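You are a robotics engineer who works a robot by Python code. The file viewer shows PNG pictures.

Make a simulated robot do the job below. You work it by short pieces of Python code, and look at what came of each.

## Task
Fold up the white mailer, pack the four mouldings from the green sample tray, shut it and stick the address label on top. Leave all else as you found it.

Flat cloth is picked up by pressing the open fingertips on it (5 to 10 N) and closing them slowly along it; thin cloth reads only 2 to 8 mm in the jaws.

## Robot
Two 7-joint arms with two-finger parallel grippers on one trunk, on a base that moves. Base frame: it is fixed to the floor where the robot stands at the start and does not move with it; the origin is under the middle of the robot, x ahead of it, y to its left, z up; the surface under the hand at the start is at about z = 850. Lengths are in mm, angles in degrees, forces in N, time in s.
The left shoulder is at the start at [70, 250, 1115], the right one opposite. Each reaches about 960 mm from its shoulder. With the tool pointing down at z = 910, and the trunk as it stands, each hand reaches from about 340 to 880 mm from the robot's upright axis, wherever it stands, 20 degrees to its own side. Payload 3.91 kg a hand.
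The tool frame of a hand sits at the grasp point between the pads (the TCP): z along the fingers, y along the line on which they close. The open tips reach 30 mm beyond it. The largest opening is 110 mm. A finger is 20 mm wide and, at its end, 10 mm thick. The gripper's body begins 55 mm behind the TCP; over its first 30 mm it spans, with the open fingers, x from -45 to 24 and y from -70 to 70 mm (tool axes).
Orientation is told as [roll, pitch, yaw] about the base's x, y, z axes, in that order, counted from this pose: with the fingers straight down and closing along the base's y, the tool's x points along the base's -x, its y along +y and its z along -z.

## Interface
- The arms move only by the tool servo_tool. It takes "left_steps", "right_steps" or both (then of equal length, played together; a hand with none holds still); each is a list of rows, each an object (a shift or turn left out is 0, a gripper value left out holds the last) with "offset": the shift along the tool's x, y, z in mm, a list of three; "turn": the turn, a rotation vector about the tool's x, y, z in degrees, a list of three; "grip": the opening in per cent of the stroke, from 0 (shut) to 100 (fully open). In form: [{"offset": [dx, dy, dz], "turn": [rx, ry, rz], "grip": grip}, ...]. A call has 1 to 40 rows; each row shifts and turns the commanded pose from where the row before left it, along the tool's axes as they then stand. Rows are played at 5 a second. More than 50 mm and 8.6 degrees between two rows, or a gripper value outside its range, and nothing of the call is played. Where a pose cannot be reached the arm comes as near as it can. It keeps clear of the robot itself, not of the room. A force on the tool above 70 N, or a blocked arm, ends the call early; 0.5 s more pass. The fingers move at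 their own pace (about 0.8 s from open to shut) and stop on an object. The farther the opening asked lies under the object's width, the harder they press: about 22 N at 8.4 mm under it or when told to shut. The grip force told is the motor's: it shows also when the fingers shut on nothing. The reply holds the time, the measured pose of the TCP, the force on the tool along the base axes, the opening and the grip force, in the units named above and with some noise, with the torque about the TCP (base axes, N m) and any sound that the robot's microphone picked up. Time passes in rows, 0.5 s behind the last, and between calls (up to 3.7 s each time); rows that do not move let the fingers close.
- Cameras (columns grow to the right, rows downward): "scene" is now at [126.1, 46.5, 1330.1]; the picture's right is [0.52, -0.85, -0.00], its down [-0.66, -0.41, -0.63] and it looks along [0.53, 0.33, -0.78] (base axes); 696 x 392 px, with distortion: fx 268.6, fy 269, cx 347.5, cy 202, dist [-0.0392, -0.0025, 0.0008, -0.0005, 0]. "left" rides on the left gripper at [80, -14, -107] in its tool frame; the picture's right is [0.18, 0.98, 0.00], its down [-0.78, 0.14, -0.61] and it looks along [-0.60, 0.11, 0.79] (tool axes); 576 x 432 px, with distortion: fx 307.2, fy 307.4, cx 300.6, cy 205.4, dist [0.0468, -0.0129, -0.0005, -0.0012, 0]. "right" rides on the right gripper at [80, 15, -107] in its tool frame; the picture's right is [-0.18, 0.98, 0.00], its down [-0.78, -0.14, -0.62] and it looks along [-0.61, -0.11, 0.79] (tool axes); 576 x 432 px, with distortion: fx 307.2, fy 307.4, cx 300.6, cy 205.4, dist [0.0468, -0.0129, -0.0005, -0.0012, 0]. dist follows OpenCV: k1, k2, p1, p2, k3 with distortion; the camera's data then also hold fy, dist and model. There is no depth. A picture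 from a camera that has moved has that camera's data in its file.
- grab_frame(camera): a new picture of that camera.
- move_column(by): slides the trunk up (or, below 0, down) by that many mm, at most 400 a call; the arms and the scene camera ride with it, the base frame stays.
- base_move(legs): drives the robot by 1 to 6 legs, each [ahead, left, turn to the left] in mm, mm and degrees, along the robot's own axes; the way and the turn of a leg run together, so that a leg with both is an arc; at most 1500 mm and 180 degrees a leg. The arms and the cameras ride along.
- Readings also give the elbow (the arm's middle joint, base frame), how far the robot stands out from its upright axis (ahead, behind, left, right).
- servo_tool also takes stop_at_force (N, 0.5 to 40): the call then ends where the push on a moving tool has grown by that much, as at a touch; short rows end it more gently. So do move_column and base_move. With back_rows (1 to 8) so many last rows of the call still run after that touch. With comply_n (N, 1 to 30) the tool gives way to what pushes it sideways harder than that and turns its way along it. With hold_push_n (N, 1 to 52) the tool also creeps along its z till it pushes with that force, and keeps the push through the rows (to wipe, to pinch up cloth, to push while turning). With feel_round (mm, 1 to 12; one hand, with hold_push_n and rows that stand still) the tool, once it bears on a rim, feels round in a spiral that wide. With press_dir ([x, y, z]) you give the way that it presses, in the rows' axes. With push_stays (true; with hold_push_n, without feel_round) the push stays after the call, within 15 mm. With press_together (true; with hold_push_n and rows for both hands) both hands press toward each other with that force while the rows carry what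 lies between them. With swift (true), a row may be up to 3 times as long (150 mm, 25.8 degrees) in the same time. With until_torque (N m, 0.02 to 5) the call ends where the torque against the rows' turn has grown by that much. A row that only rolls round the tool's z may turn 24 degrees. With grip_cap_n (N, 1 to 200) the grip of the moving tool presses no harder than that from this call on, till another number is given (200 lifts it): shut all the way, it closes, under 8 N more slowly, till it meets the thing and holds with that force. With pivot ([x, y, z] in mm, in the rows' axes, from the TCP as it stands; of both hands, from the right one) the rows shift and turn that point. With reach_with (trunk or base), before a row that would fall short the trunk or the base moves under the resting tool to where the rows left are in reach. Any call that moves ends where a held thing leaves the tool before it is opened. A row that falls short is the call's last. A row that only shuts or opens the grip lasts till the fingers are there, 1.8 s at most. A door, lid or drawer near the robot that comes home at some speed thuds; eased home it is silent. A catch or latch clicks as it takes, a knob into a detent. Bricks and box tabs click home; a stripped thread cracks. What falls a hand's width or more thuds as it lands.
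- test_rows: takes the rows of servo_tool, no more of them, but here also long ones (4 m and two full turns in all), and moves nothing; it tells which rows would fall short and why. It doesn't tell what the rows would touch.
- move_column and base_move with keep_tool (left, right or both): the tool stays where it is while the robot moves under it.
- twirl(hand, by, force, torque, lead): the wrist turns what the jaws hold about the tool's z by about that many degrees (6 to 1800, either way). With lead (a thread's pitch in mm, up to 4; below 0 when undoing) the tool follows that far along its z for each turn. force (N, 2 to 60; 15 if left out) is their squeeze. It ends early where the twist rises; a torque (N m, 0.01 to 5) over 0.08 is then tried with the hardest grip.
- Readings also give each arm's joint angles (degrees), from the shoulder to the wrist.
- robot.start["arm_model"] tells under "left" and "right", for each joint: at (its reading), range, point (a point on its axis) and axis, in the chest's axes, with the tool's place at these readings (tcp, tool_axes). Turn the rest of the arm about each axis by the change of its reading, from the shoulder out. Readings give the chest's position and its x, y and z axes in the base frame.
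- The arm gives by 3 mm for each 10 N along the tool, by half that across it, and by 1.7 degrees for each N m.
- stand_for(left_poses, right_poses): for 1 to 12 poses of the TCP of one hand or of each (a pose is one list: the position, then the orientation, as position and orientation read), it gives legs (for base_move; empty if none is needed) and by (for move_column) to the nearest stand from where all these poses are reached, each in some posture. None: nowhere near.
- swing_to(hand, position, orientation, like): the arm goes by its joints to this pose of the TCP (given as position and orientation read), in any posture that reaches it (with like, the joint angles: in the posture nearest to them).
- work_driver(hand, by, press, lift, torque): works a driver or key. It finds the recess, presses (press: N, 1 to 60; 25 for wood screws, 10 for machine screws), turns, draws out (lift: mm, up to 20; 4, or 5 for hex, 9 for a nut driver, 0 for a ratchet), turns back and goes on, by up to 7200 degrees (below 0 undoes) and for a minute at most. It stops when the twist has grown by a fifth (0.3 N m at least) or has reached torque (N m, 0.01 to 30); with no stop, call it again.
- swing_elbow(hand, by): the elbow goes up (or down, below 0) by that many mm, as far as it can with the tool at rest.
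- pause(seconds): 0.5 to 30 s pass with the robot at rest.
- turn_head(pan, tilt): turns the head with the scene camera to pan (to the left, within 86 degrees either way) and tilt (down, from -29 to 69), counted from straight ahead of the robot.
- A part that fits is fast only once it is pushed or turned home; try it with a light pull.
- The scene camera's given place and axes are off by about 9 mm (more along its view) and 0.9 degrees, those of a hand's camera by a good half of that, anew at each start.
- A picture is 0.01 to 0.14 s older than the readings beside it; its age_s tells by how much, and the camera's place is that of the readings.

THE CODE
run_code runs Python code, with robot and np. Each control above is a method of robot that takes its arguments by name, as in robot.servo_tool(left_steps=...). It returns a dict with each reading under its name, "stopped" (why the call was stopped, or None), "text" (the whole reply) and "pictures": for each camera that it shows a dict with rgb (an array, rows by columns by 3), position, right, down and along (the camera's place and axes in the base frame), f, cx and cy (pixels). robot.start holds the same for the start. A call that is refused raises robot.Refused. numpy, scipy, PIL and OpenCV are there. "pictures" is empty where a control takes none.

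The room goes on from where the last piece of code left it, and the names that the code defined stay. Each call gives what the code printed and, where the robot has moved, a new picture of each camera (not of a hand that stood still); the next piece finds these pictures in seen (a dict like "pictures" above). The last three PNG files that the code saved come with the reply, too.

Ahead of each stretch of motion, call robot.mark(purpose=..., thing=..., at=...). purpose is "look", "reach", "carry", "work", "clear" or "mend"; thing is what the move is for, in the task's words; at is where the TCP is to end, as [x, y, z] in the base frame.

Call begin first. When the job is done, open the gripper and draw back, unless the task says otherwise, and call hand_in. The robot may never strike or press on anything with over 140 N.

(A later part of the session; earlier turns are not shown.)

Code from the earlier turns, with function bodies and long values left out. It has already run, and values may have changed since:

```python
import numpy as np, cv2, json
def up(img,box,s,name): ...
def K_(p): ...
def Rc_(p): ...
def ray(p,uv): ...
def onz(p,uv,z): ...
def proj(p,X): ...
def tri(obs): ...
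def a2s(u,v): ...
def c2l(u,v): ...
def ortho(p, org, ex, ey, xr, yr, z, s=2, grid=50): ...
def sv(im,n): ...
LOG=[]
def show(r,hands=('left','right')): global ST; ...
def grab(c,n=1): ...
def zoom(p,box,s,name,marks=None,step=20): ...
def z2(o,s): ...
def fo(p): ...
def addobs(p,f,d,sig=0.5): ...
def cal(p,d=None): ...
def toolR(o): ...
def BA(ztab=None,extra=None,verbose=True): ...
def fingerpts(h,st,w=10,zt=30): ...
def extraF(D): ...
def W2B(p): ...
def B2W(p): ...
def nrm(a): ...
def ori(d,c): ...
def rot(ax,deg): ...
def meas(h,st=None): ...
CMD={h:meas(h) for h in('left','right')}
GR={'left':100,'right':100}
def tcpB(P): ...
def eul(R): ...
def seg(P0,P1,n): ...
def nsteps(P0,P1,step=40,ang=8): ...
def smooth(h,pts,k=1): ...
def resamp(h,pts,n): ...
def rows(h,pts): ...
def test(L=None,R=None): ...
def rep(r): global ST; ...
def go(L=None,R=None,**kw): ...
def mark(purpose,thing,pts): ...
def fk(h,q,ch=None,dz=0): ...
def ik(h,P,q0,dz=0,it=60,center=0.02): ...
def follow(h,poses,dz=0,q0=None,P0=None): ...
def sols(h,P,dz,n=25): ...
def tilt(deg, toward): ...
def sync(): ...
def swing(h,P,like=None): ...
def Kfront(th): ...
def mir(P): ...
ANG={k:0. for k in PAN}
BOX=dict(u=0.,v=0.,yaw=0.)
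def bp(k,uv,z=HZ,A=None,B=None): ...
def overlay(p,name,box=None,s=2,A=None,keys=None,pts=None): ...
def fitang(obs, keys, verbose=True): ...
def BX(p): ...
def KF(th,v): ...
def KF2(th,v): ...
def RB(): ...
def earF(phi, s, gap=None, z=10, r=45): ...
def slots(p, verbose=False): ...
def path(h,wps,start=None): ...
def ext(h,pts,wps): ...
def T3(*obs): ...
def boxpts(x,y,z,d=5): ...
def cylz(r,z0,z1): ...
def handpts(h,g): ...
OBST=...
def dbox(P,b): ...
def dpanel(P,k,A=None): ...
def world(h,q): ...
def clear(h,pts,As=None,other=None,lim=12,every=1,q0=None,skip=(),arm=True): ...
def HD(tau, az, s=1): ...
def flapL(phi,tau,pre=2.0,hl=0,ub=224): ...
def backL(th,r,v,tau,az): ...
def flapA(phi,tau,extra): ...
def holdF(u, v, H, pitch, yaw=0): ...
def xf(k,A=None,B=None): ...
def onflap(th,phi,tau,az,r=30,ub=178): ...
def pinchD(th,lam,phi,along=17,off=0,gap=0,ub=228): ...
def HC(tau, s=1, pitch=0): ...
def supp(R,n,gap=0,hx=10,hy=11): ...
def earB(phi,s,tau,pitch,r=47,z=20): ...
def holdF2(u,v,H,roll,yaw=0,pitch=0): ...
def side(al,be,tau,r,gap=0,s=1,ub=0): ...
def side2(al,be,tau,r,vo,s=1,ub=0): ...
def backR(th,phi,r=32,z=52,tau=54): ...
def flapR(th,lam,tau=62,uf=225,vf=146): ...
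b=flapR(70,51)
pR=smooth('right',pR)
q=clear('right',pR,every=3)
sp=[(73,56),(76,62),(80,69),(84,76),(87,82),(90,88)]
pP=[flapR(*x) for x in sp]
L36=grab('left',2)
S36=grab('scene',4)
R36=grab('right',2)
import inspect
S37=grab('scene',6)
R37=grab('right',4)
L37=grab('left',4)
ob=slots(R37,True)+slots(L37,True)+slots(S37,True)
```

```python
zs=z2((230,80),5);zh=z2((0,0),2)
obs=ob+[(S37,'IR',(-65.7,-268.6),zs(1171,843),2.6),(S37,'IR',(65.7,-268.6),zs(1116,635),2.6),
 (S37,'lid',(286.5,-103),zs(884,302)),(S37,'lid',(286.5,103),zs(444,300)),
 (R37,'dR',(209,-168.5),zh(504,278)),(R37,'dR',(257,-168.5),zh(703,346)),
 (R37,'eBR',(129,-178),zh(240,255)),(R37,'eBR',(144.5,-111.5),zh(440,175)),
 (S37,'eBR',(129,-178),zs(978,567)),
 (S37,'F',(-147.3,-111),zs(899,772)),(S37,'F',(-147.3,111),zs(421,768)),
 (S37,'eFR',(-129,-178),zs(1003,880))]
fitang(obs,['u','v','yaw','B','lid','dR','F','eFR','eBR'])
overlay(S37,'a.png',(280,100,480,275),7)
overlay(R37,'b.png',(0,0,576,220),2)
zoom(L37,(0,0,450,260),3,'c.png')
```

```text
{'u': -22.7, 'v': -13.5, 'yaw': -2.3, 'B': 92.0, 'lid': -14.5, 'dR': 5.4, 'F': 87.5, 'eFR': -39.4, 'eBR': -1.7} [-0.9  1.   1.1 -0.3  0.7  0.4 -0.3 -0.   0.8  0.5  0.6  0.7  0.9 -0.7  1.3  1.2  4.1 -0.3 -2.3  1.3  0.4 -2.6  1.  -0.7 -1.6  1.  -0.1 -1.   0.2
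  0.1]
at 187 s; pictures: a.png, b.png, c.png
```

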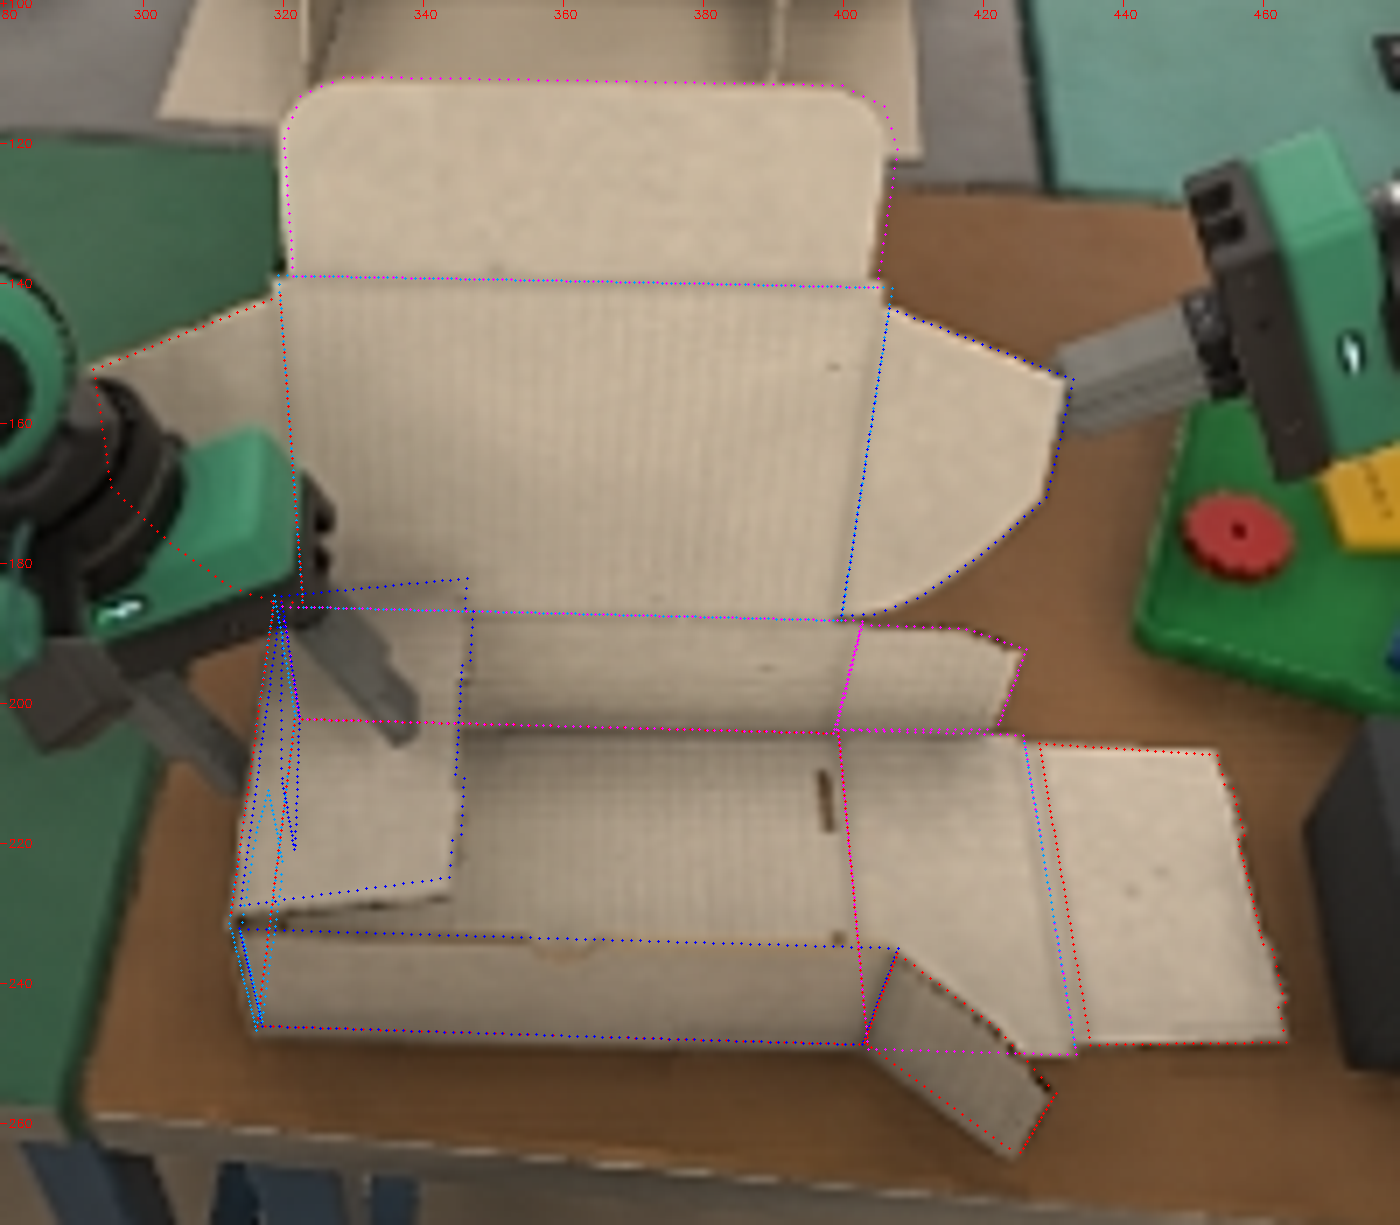

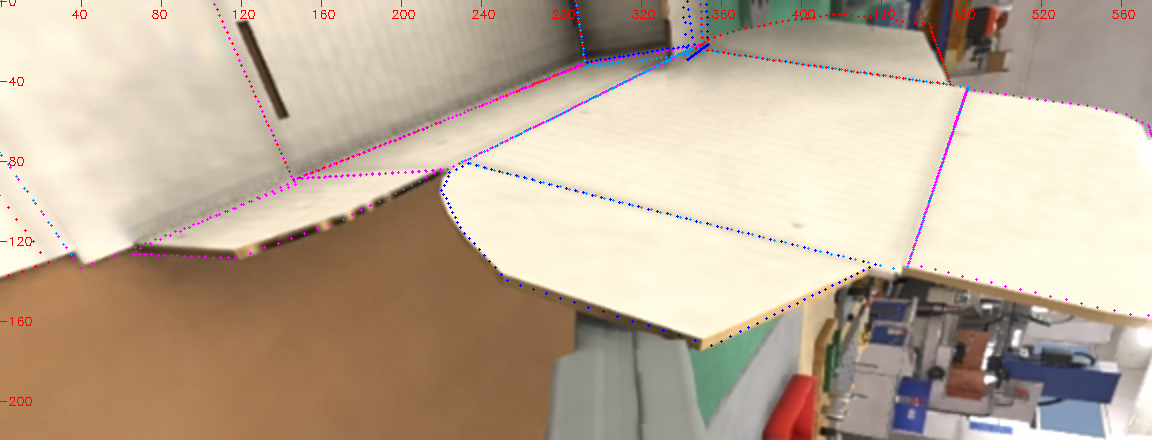

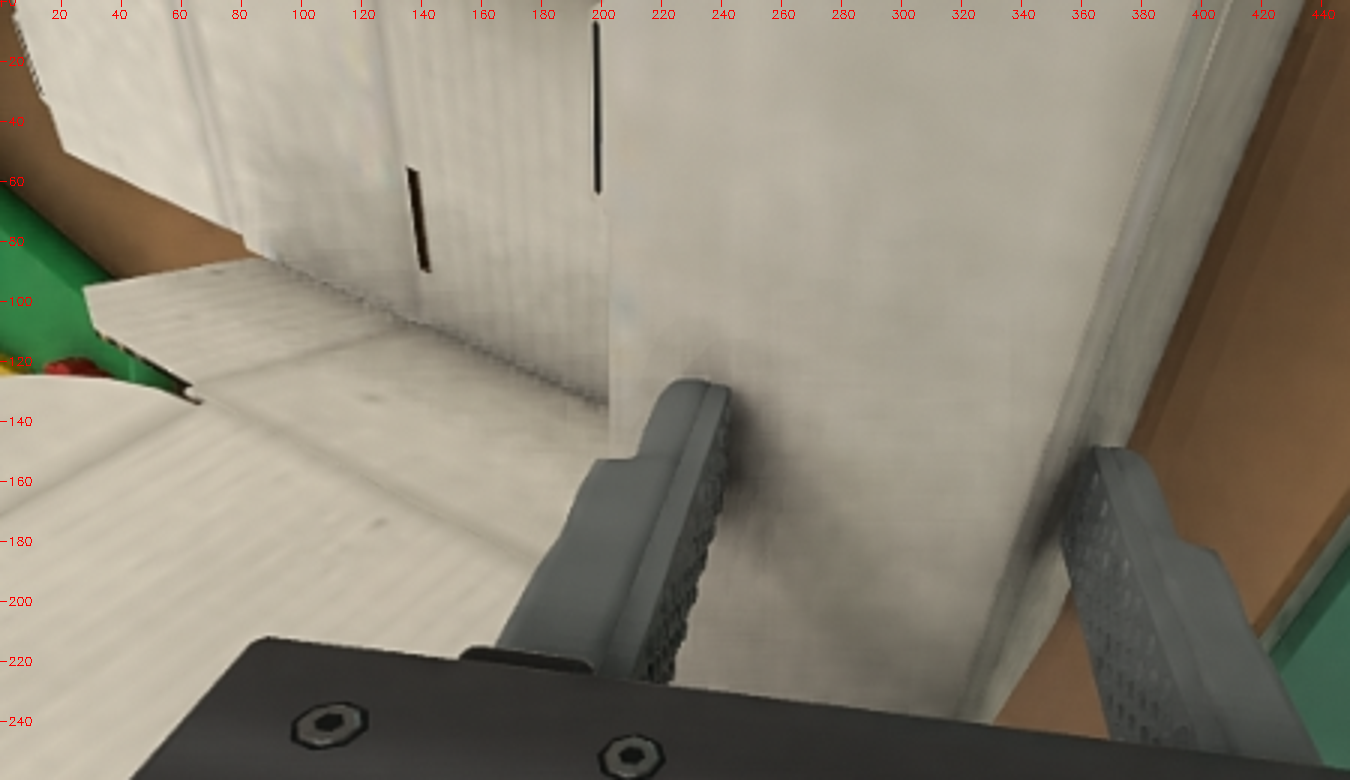

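```python
zs7=z2((280,100),7);z3=z2((0,0),3)
obs2=obs+[(S37,'IL',(-65.7,268.6),zs7(450,900),0),(S37,'base',(-71.5,113),zs7(258,1036),0),(S37,'base',(-71.5,-111),zs7(866,1048),0),
 (L37,'IL',(24,271.6),z3(599,193),0),(L37,'IL',(-24,271.6),z3(597,20),0)][:3]
ANG['SL']=40
fitang(obs2,['u','v','yaw','B','lid','dR','F','eFR','eBR','IL'])
overlay(L37,'c.png',(0,0,450,260),3)
print(meas('left')[0],CMD['left'][0])
for be,tau,r in [(78,27,45),(90,25,45),(102,22,46),(114,19,47),(126,16,49),(138,12,51),(150,8,53),(161,4,55),(171,1,57),(180,0,58)]:
    P=side2(90,be,tau,r,116);print(be,P[0].round(1),round(P[2]*1.1,1))
```

```text
{'u': -23.1, 'v': -13.6, 'yaw': -2.2, 'B': 92.0, 'lid': -14.4, 'dR': 5.5, 'F': 87.8, 'eFR': -39.9, 'eBR': -1.6, 'IL': 49.2} [-1.   0.8  1.  -0.4  0.7  0.4 -0.2 -0.1  0.8  0.4  0.5  0.7  0.8 -0.6  1.4  1.3  4.2 -0.3 -2.2  1.3  0.4 -2.7  1.  -0.7 -1.5  0.9 -0.  -0.9  0.2
  0.2  1.  -0.1 -0.  -1.  -0.6 -0.3]
[-18.3  76.4  77.7] [-20.   75.8  81.8]
78 [-19.6  77.1  80.3] 56.6
90 [-19.7  76.2  71.2] 57.6
102 [-19.7  75.9  62.6] 57.0
114 [-19.7  76.6  54.3] 54.4
126 [-19.6  78.   45.9] 50.6
138 [-19.5  80.5  38.4] 44.6
150 [-19.4  84.1  31.6] 36.7
161 [-19.2  88.3  26.3] 28.0
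171 [-19.   92.8  22.1] 19.1
180 [-18.9  97.2  19.9] 10.2
at 187 s; pictures: c.png
```

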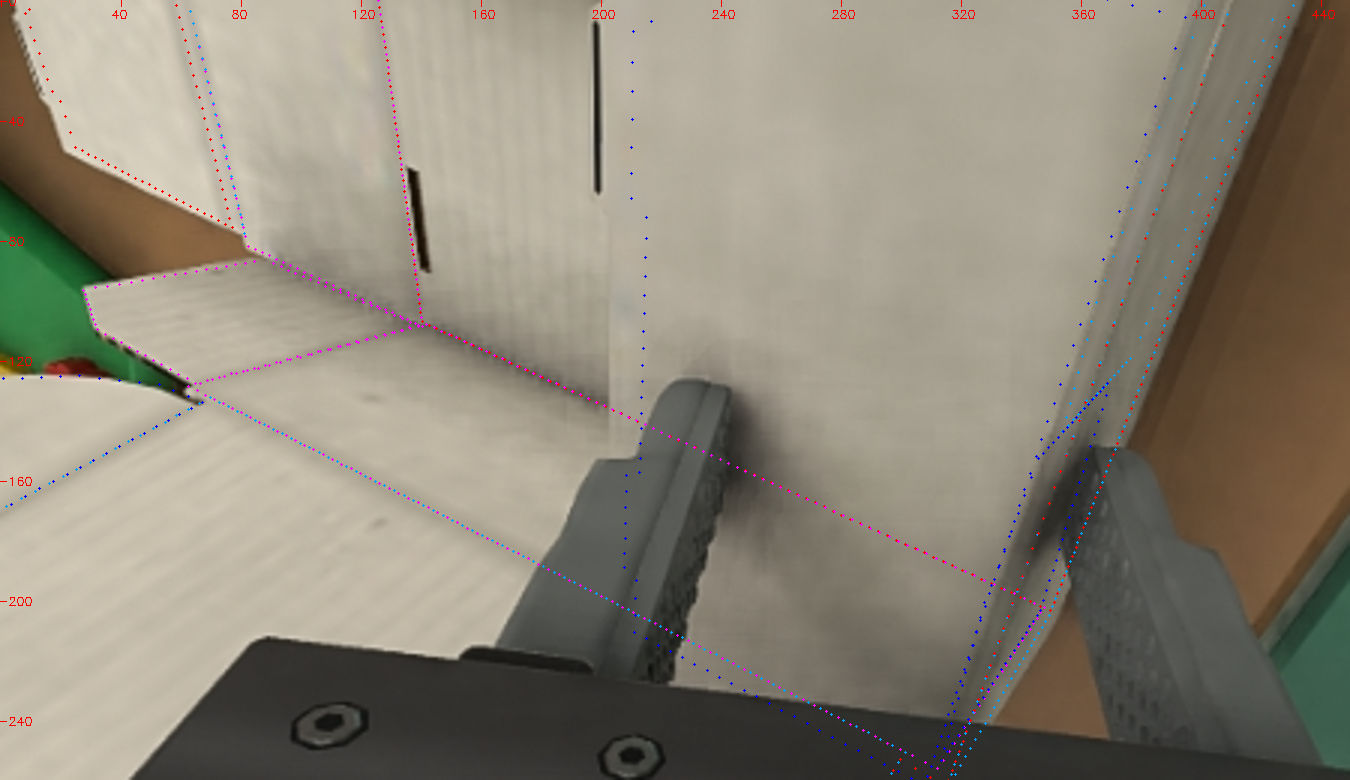

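```python
BOX['yaw']=-1.8;BOX['u']=-23.6;ANG['IL']=42;ANG['SL']=42
CMD['left']=meas('left');CMD['left']=(CMD['left'][0]+[0,0,-0.5],CMD['left'][1])
spec=[(90,25,45),(102,22,46),(114,19,47),(126,16,49),(138,12,51),(150,8,53),(161,4,55),(171,1,57)]
pts=[side2(90,be,tau,r,116,ub=1) for be,tau,r in spec]
g=[59,59,56,51,45,37,28,19]
pts=[(p[0],p[1],gg/1.1) for p,gg in zip(pts,g)]
pts[0]=(pts[0][0],pts[0][1],GR['left']);pts[1]=(pts[1][0],pts[1][1],GR['left'])
mark('work','left side wall of the mailer',pts)
r=go(L=pts,stop_at_force=15)
S38=grab('scene',4);L38=grab('left',3)
zoom(S38,(280,100,480,275),6,'a.png');zoom(L38,(0,0,576,300),2,'b.png')
```

```text
t 189.2 stopped: None
  left tip [-18.8  90.9  24.8] err [ 0.5 -1.9  2.7] 0.3deg F [-1.8 -0.2  5.5] gap 21.0 gf 4.8 q [ 60  30 -77 101  64 -91  67]
  right tip [  66.4 -162.7  155.7] err [-0.8 -2.5  1. ] 0.3deg F [ 1.3 -2.6  1.8] gap 0.1 gf 15.3 q [ 49  46 -50  86 119 -67  19]
  > left joints allow a turn about the tool's z of: [240.0, -120.0]
at 189 s; pictures: scene, left, a.png, b.png
```

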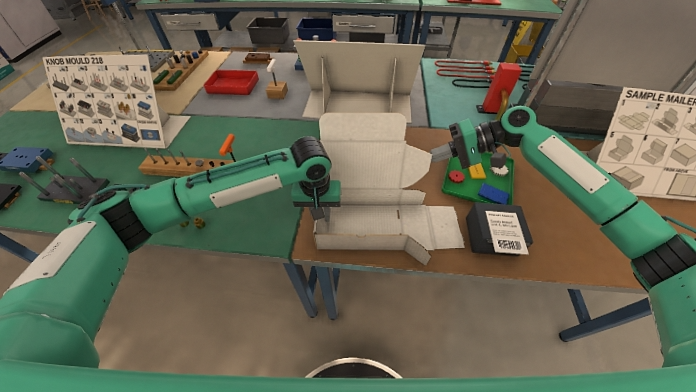

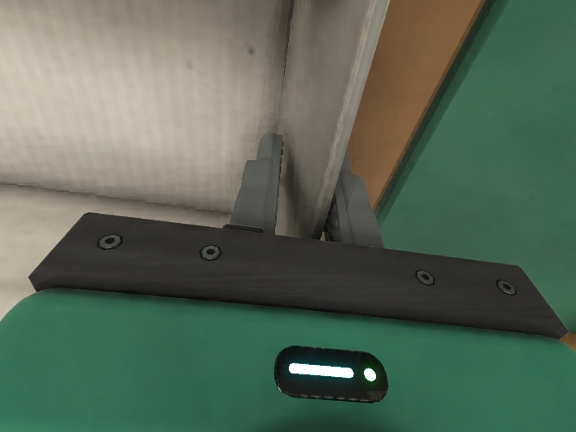

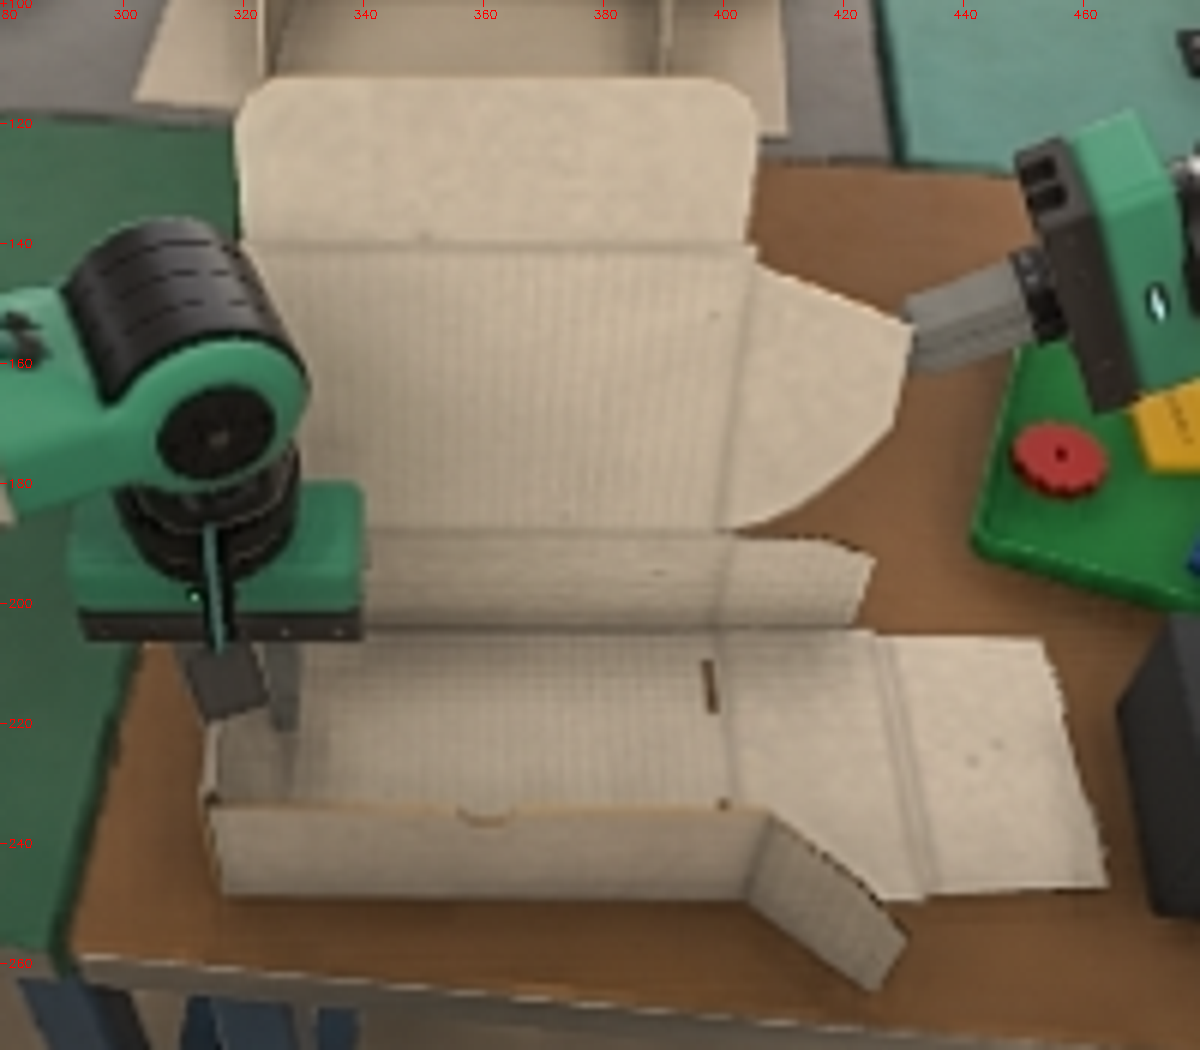

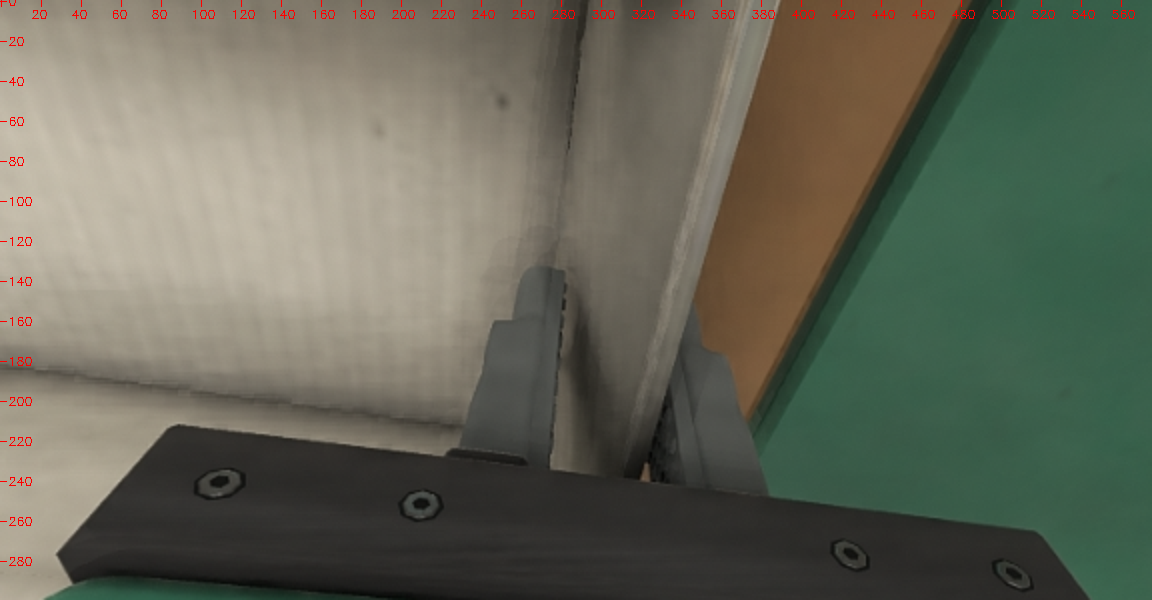

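```python
P=side2(90,180,0,58,115,ub=1)
pts=[(CMD['left'][0]*.5+P[0]*.5,P[1],11/1.1),(P[0]+[0,0.3,0],P[1],0),(P[0]+[0,0.3,0],P[1],0),(P[0]+[0,0.3,0],P[1],0)]
mark('work','left side wall of the mailer',pts)
r=go(L=pts)
print(r['text'])
L39=grab('left',3);R39=grab('right',3)
zoom(L39,(200,0,420,240),4,'b.png');zoom(R39,(240,0,400,80),7,'c.png')
```

```text
t 190.3 stopped: None
  left tip [-18.2  96.1  21.6] err [ 0.9 -0.9  1.7] 0.6deg F [-0.7  3.5  5.1] gap 8.9 gf 20.2 q [ 60  30 -78 101  64 -91  67]
  right tip [  66.6 -162.4  155.6] err [-0.6 -2.1  0.9] 0.3deg F [ 0.5 -2.6  0.7] gap 0.1 gf 15.8 q [ 49  46 -50  86 119 -67  19]
  > left_mean force: [-3.57, 1.11, 5.44]
  > right_mean force: [1.63, -2.14, 0.67]
  > left joints allow a turn about the tool's z of: [240.0, -120.0]
time: 190.3
left_position: [351.1, 457.1, 901.6]
left_orientation: [-0.4, 0.1, 27.8]
left_contact_force: [-2.3, 2.7, 5.1]
left_mean force: [-3.57, 1.11, 5.44]
left_wrist_torque: [-0.14, 0.18, 0.06]
left_finger_gap: 8.9
left_gripper_force: 20.2
left_joint angles: [60.1, 29.7, -77.5, 100.6, 64.2, -91.2, 66.8]
left_elbow: [47.6, 676.1, 1094.2]
right_position: [564.1, 249.4, 1019.6]
right_orientation: [62.2, -0.2, 29.3]
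right_contact_force: [1.7, -2.0, 0.7]
right_mean force: [1.63, -2.14, 0.67]
right_wrist_torque: [0.01, 0.05, -0.01]
right_finger_gap: 0.1
right_gripper_force: 15.8
right_joint angles: [48.9, 45.5, -50.0, 86.4, 118.7, -67.4, 19.3]
right_elbow: [432.5, -203.4, 1084.9]
left joints allow a turn about the tool's z of: [240.0, -120.0]
trunk travel left (down, up): [-701.0, 239.0]
robot x, y, heading: [-78.7, 112.2, 28.5]
stands out: [684.0, 290.0, 505.0, 611.0]
chest position: [-77.4, 115.4, 1266.3]
chest axes: [[0.8772, 0.4801, -0.0034], [-0.4801, 0.8772, 0.0007], [0.0033, 0.001, 1.0]]
head pan, tilt: [0.0, 52.0]
at 190 s; pictures: scene, left, b.png, c.png
```

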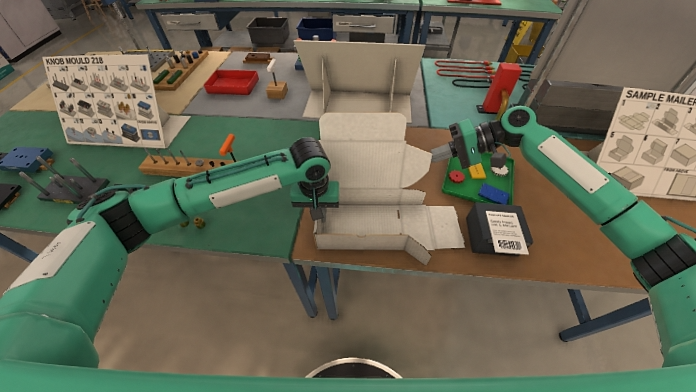

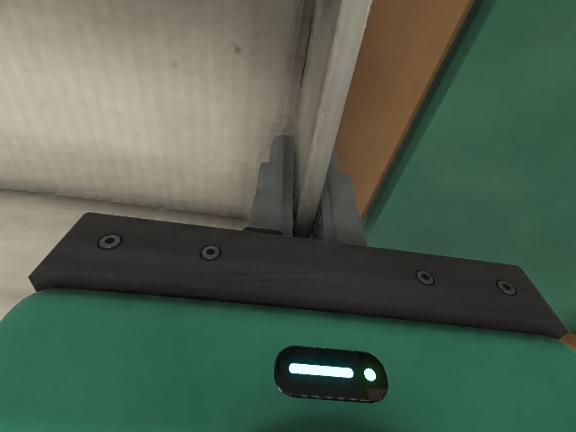

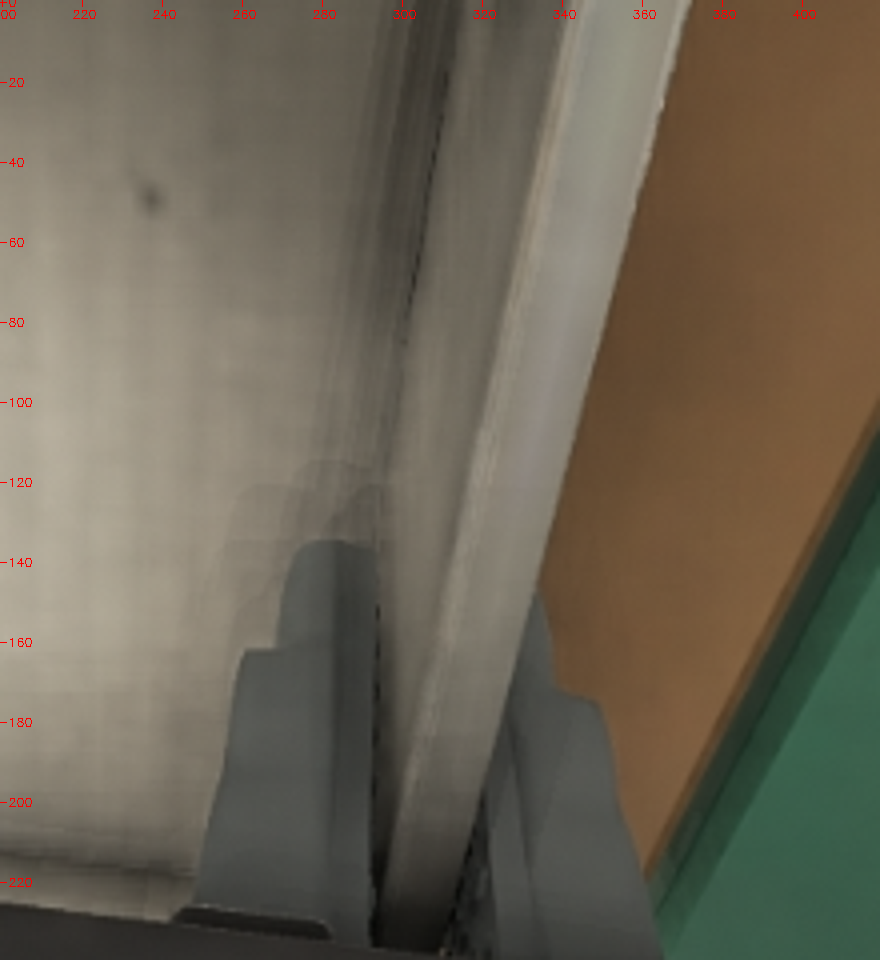

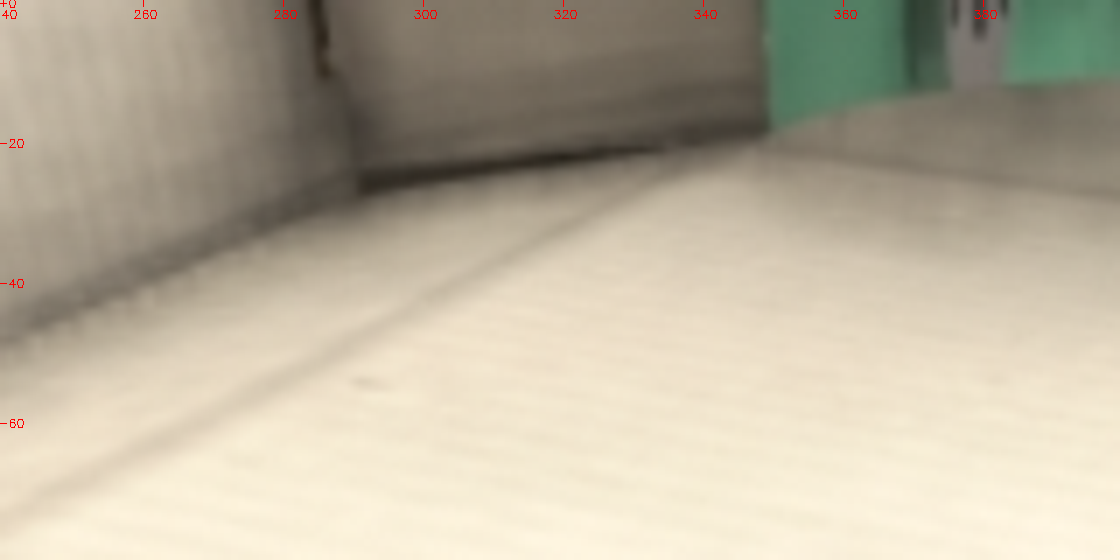

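```python
p,R_=CMD['left']
pts=[(p+[0,0,-3],R_,0),(p+[0,0,-6],R_,0),(p+[0,0,-8],R_,0),(p+[0,0,-8],R_,0),(p+[0,0,-8],R_,0)]
mark('work','tabs of the left side wall',pts)
r=go(L=pts)
L40=grab('left',3);R40=grab('right',3)
zoom(L40,(200,0,420,240),4,'b.png');zoom(R40,(240,0,400,80),7,'c.png')
```

```text
t 191.5 stopped: None
  left tip [-18.6  95.9  21.1] err [ 0.5 -1.1  9.2] 0.3deg F [-6.   6.8 22.8] gap 8.4 gf 19.7 q [ 60  30 -78 100  64 -91  66]
  right tip [  65.  -161.8  156.7] err [-2.2 -1.5  2. ] 0.3deg F [ 1.  -2.9 -0.1] gap 0.1 gf 15.0 q [ 49  45 -50  86 119 -67  19]
  > left_mean force: [-7.55, 3.52, 22.72]
  > right_mean force: [2.16, -2.36, -0.31]
  > left joints allow a turn about the tool's z of: [240.0, -130.0]
at 192 s; pictures: scene, b.png, c.png
```

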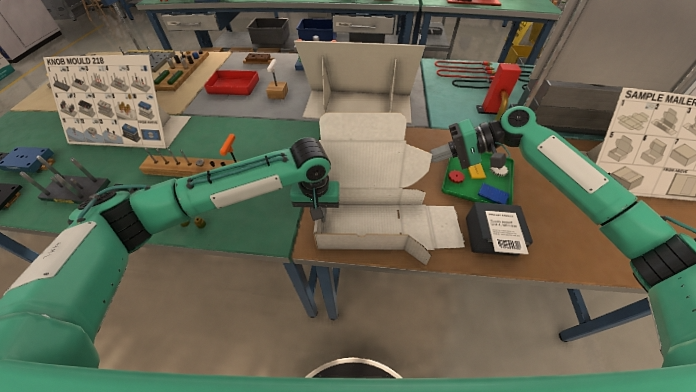

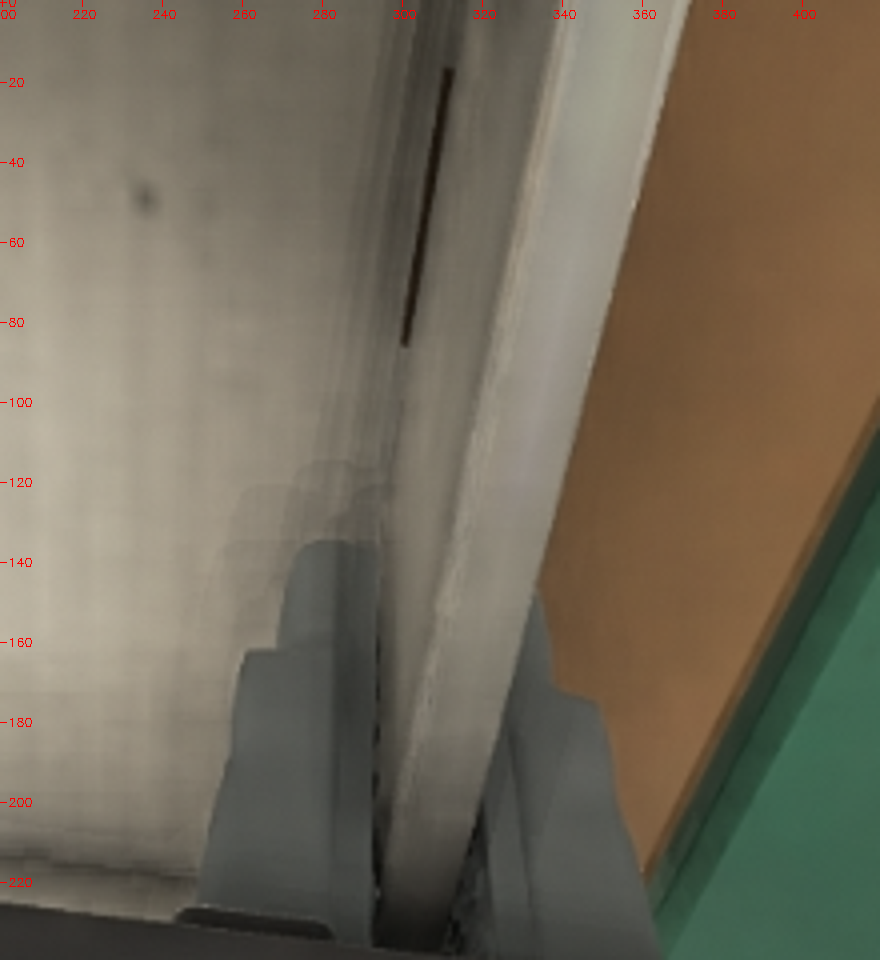

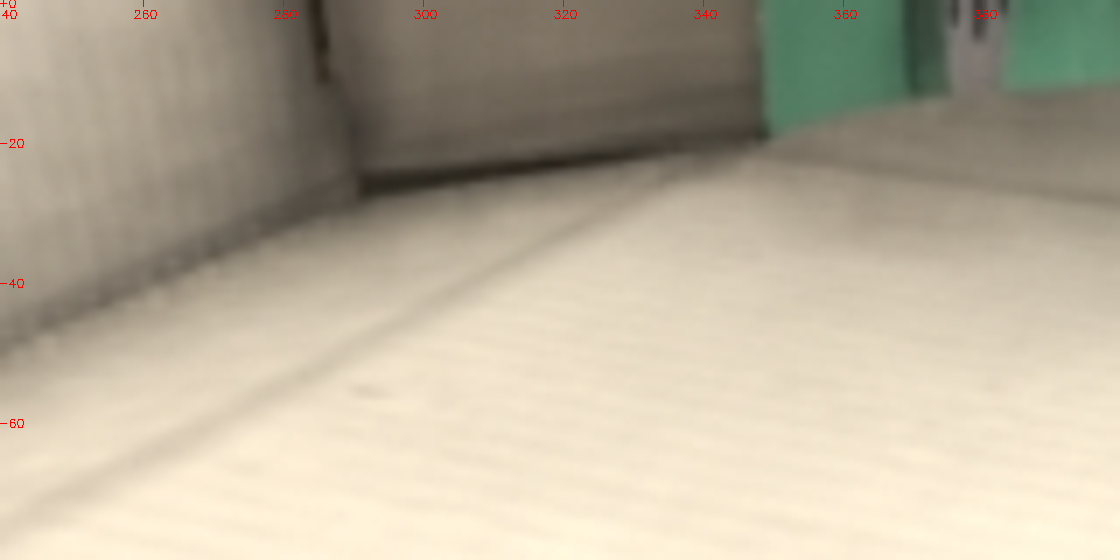

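```python
p,R_=CMD['left']
pts=[(p+[0,0,-2.5],R_,0),(p+[0,0,-5],R_,0),(p+[0,0,-7.5],R_,0),(p+[0,0,-7.5],R_,0),(p+[0,0,-7.5],R_,0)]
mark('work','tabs of the left side wall',pts)
r=go(L=pts)
L41=grab('left',3);R41=grab('right',3)
zoom(L41,(200,0,420,240),4,'b.png');zoom(R41,(240,0,400,80),7,'c.png')
```

```text
t 192.7 stopped: None
  left tip [-18.8  96.7  14.6] err [ 0.4 -0.3 10.2] 0.4deg F [-0.5  3.2 23.5] gap 8.6 gf 20.0 q [ 60  30 -78 100  63 -90  66]
  right tip [  65.  -161.8  157. ] err [-2.2 -1.5  2.3] 0.2deg F [ 0.6 -1.4 -0.3] gap 0.1 gf 15.3 q [ 49  46 -50  86 119 -67  19]
  > left_mean force: [-2.81, 3.02, 23.42]
  > right_mean force: [1.59, -1.69, 0.13]
  > left joints allow a turn about the tool's z of: [240.0, -130.0]
at 193 s; pictures: scene, left, b.png, c.png
```

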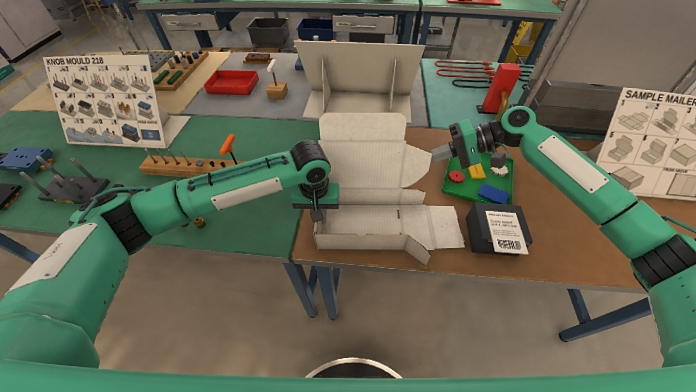

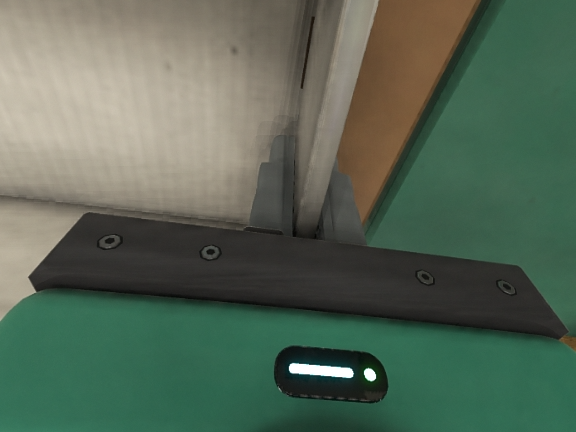

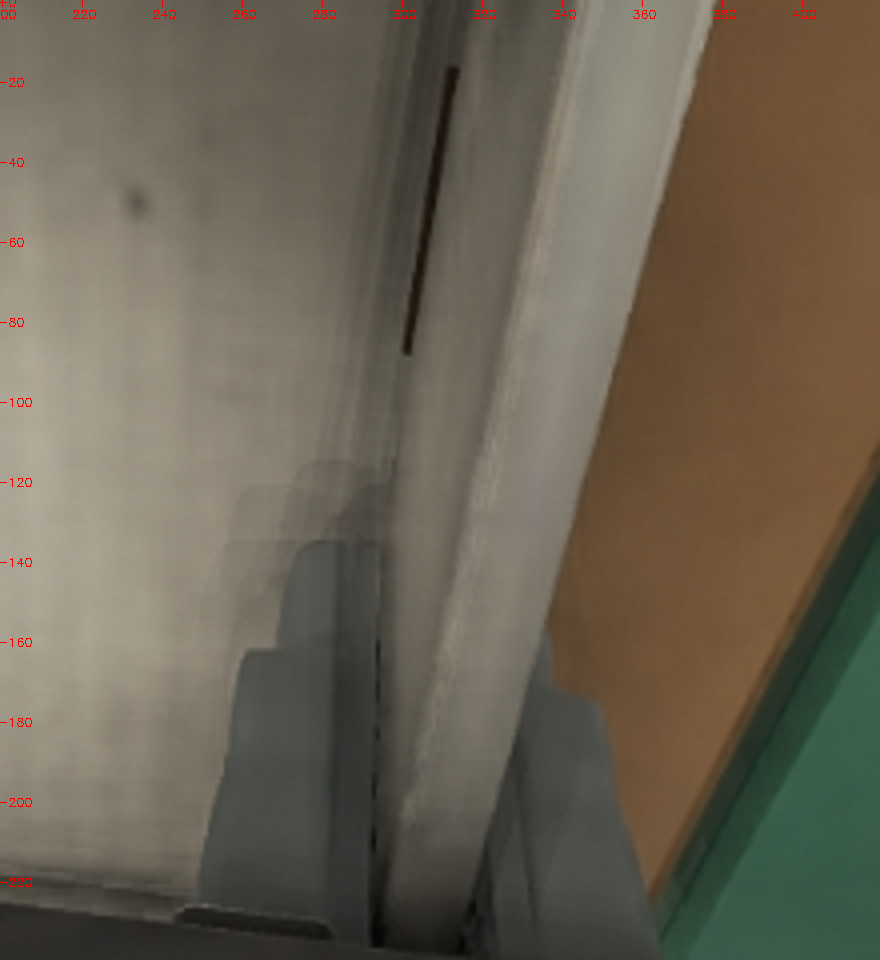

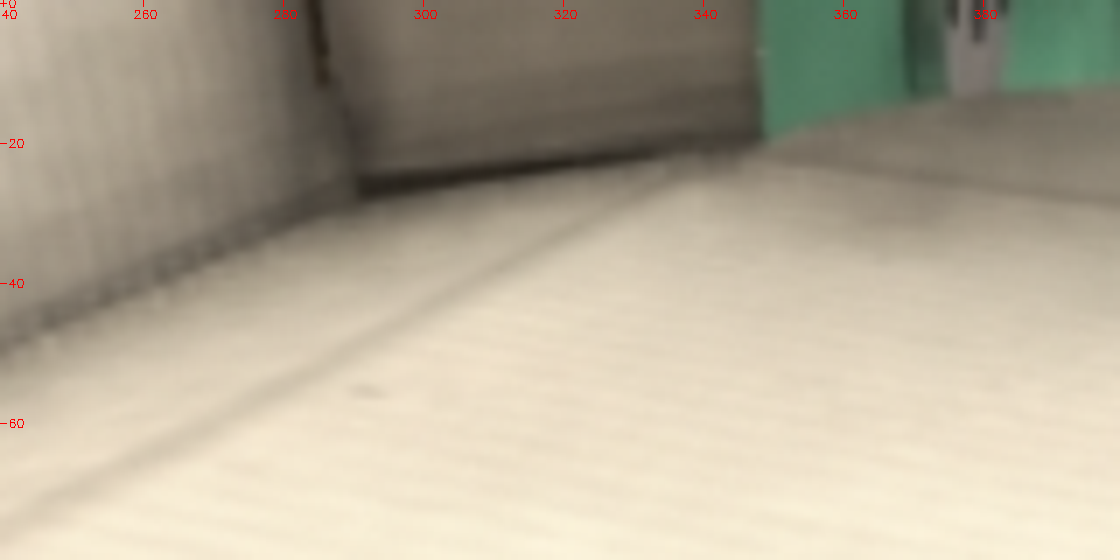

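```python
print(set(k for l in LOG for k in l))
R42=grab('right',12);L42=grab('left',6);S42=grab('scene',8)
ob=slots(R42,True)+slots(L42,True)+slots(S42,True)
ANG.update(OL=90,SL=90,IL=90)
im=zoom(R42,(270,0,370,45),14,'a.png',step=10)
overlay(R42,'b.png',(270,0,370,45),14)
overlay(L42,'c.png',(200,0,420,240),4)
```

```text
{'left_finger_gap', 'right_mean force', "right joints allow a turn about the tool's z of", 'chest axes', 'right_orientation', 'head pan, tilt', 'stopped in row 4 (left hand)', 'stopped', 'left_joint angles', 'left_wrist_torque', 'left_orientation', 'right_gripper_force', 'left_contact_force', 'right_wrist_torque', 'text', 'right_position', 'left_gripper_force', 'right_still pressing with', 'time', 'left_position', 'right_finger_gap', 'right_elbow', 'right_contact_force', 'stands out', 'chest position', 'left_elbow', 'right_joint angles', 'robot x, y, heading', "left joints allow a turn about the tool's z of", 'left_mean force', 'stopped in row 14 (left hand)', 'trunk travel left (down, up)'}
right 37.8 -107.2 -1.5 1.2 5.0 30.0
scene 37.8 -107.2 0.1 -0.2 6.0 29.25
at 193 s; pictures: a.png, b.png, c.png
```

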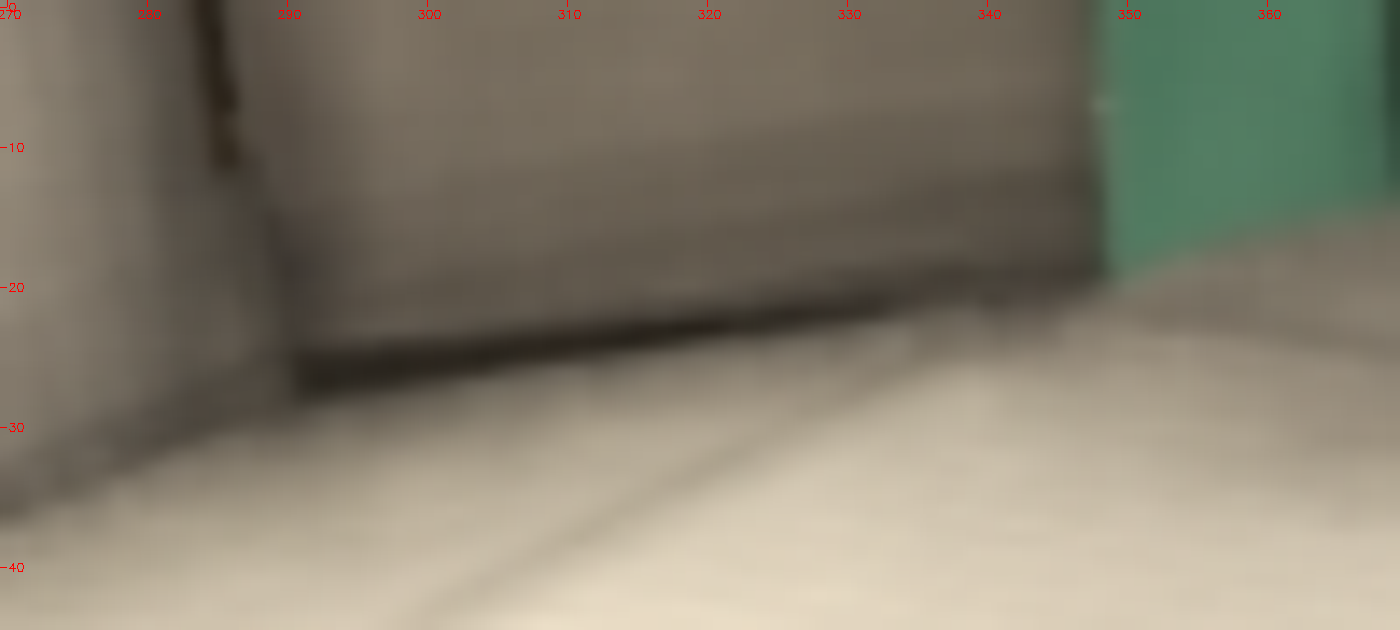

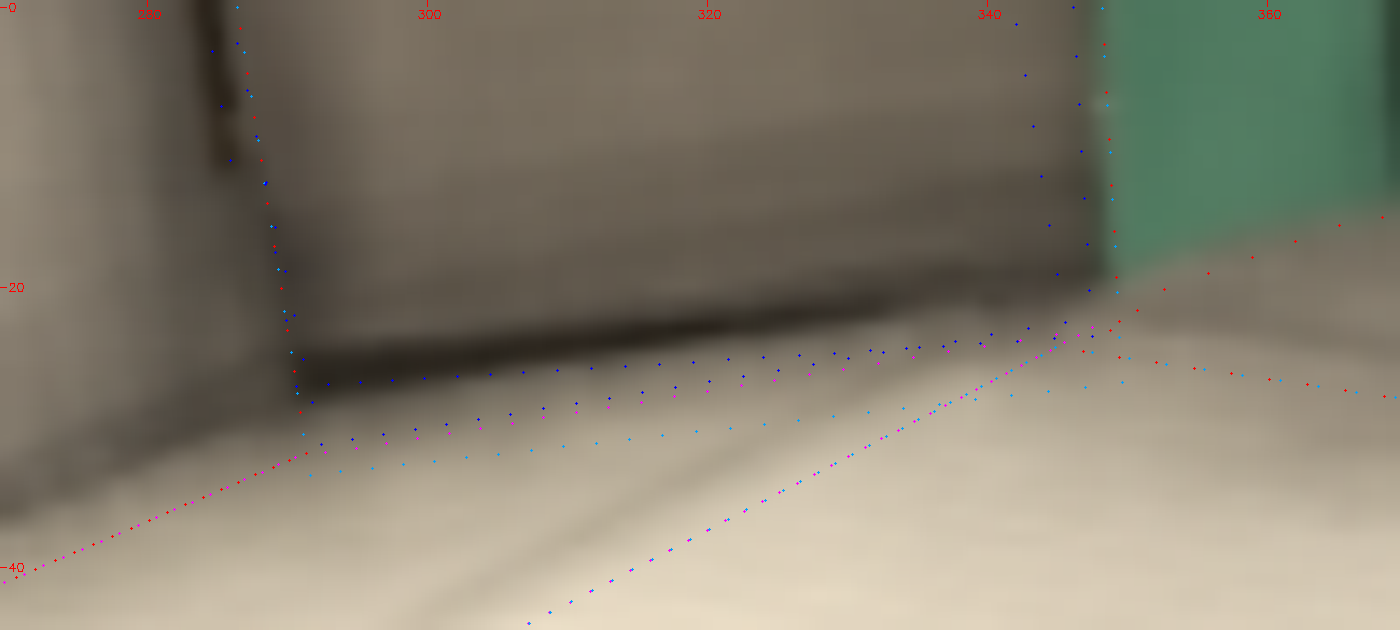

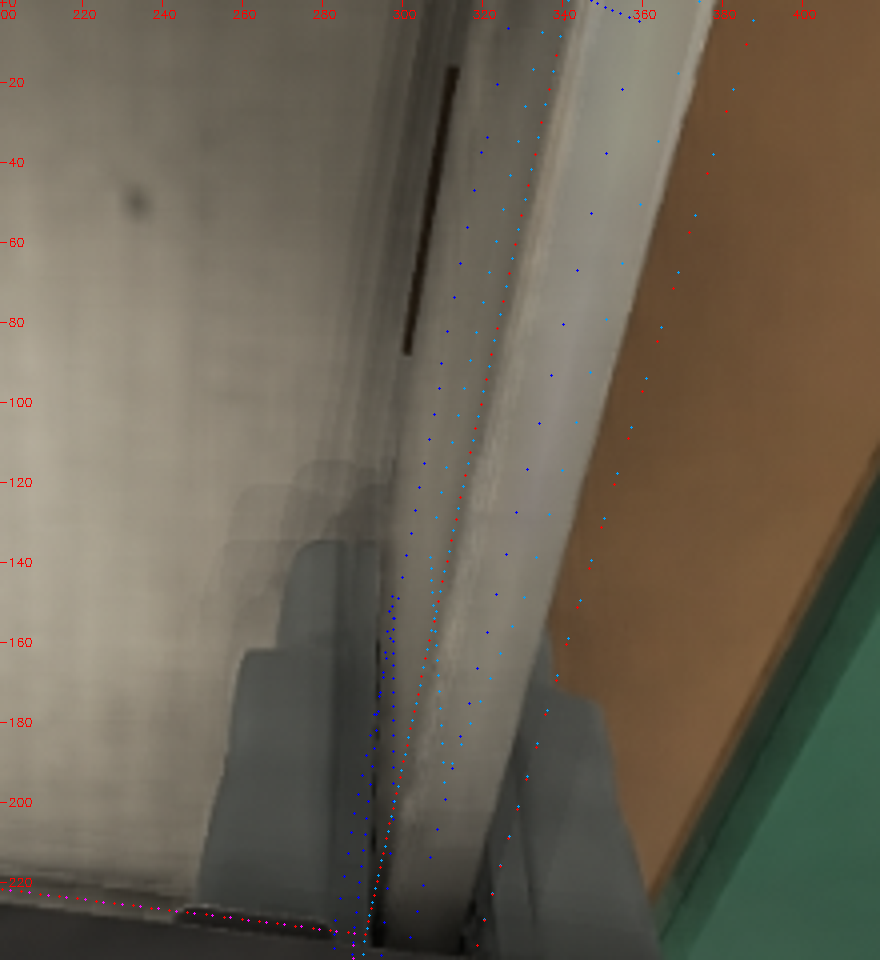

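```python
def enh(p,box,s,lo=None,hi=None):
    im=zoom(p,box,s,None,step=1000).astype('f4');a,b=np.percentile(im,[0.5,99]) if lo is None else (lo,hi)
    return np.clip((im-a)/(b-a)*255,0,255).astype('u1')
sv(np.hstack([enh(p,(272,0,304,36),14,20,130) for p in (R37,R39,R42)]),'a.png')
for p in (R37,R39,R42):
    g=p['rgb'].astype('f4').mean(2);print(g[1:5,279:292].mean(0).round(),g[9:11,279:292].mean(0).round(),g[14:17,279:294].mean(0).round())
c=cal(R42);print(B2W(c['position']))
print([l['text'] for l in LOG if 'sound' in l['text'] or 'click' in l['text'] or 'thud' in l['text']])
print(robot.start['text'][:3000])
```

```text
[90. 83. 76. 70. 67. 57. 40. 35. 44. 59. 67. 66. 67.] [92. 87. 82. 76. 72. 69. 58. 38. 33. 44. 57. 64. 64.] [94. 91. 85. 78. 74. 70. 65. 61. 58. 50. 46. 49. 54. 55. 56.]
[102.  95.  89.  84.  77.  56.  41.  57.  83.  87.  88.  92.  96.] [110. 101.  92.  86.  84.  77.  56.  48.  65.  75.  82.  83.  85.] [110. 105.  96.  88.  86.  84.  79.  76.  73.  71.  67.  68.  71.  76.  81.]
[91. 85. 80. 75. 64. 43. 36. 63. 77. 79. 82. 85. 89.] [97. 89. 80. 74. 72. 63. 46. 48. 66. 72. 75. 75. 77.] [102.  95.  86.  80.  78.  76.  73.  69.  65.  63.  61.  67.  70.  73.  76.]
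[ -10.3 -280.5  225.9]
[]
time: 0.0
left_position: [429.6, 542.9, 1120.3]
left_orientation: [-0.1, 0.1, 0.0]
left_contact_force: [0.0, 0.4, -0.1]
left_wrist_torque: [0.01, 0.02, -0.02]
left_finger_gap: 109.9
left_gripper_force: 0.1
left_joint angles: [5.0, 103.7, 14.0, 105.2, 108.7, -104.1, 18.6]
left_elbow: [80.6, 635.6, 1217.3]
right_position: [577.1, 1.6, 1159.5]
right_orientation: [-0.1, 0.0, -0.1]
right_contact_force: [0.0, -0.3, -1.2]
right_wrist_torque: [-0.04, 0.04, 0.02]
right_finger_gap: 110.3
right_gripper_force: 0.0
right_joint angles: [100.1, 11.8, -67.8, 81.5, -83.2, 115.2, -106.9]
right_elbow: [457.5, -314.0, 1191.9]
trunk travel left (down, up): [-550.0, 390.0]
robot x, y, heading: [3.2, 2.6, 0.1]
stands out: [628.0, 290.0, 715.0, 392.0]
chest position: [2.8, 1.8, 1114.3]
chest axes: [[1.0, 0.0, -0.0033], [0.0, 1.0, -0.0019], [0.0033, 0.0019, 1.0]]
head pan, tilt: [31.6, 51.0]
at 193 s; pictures: a.png
```

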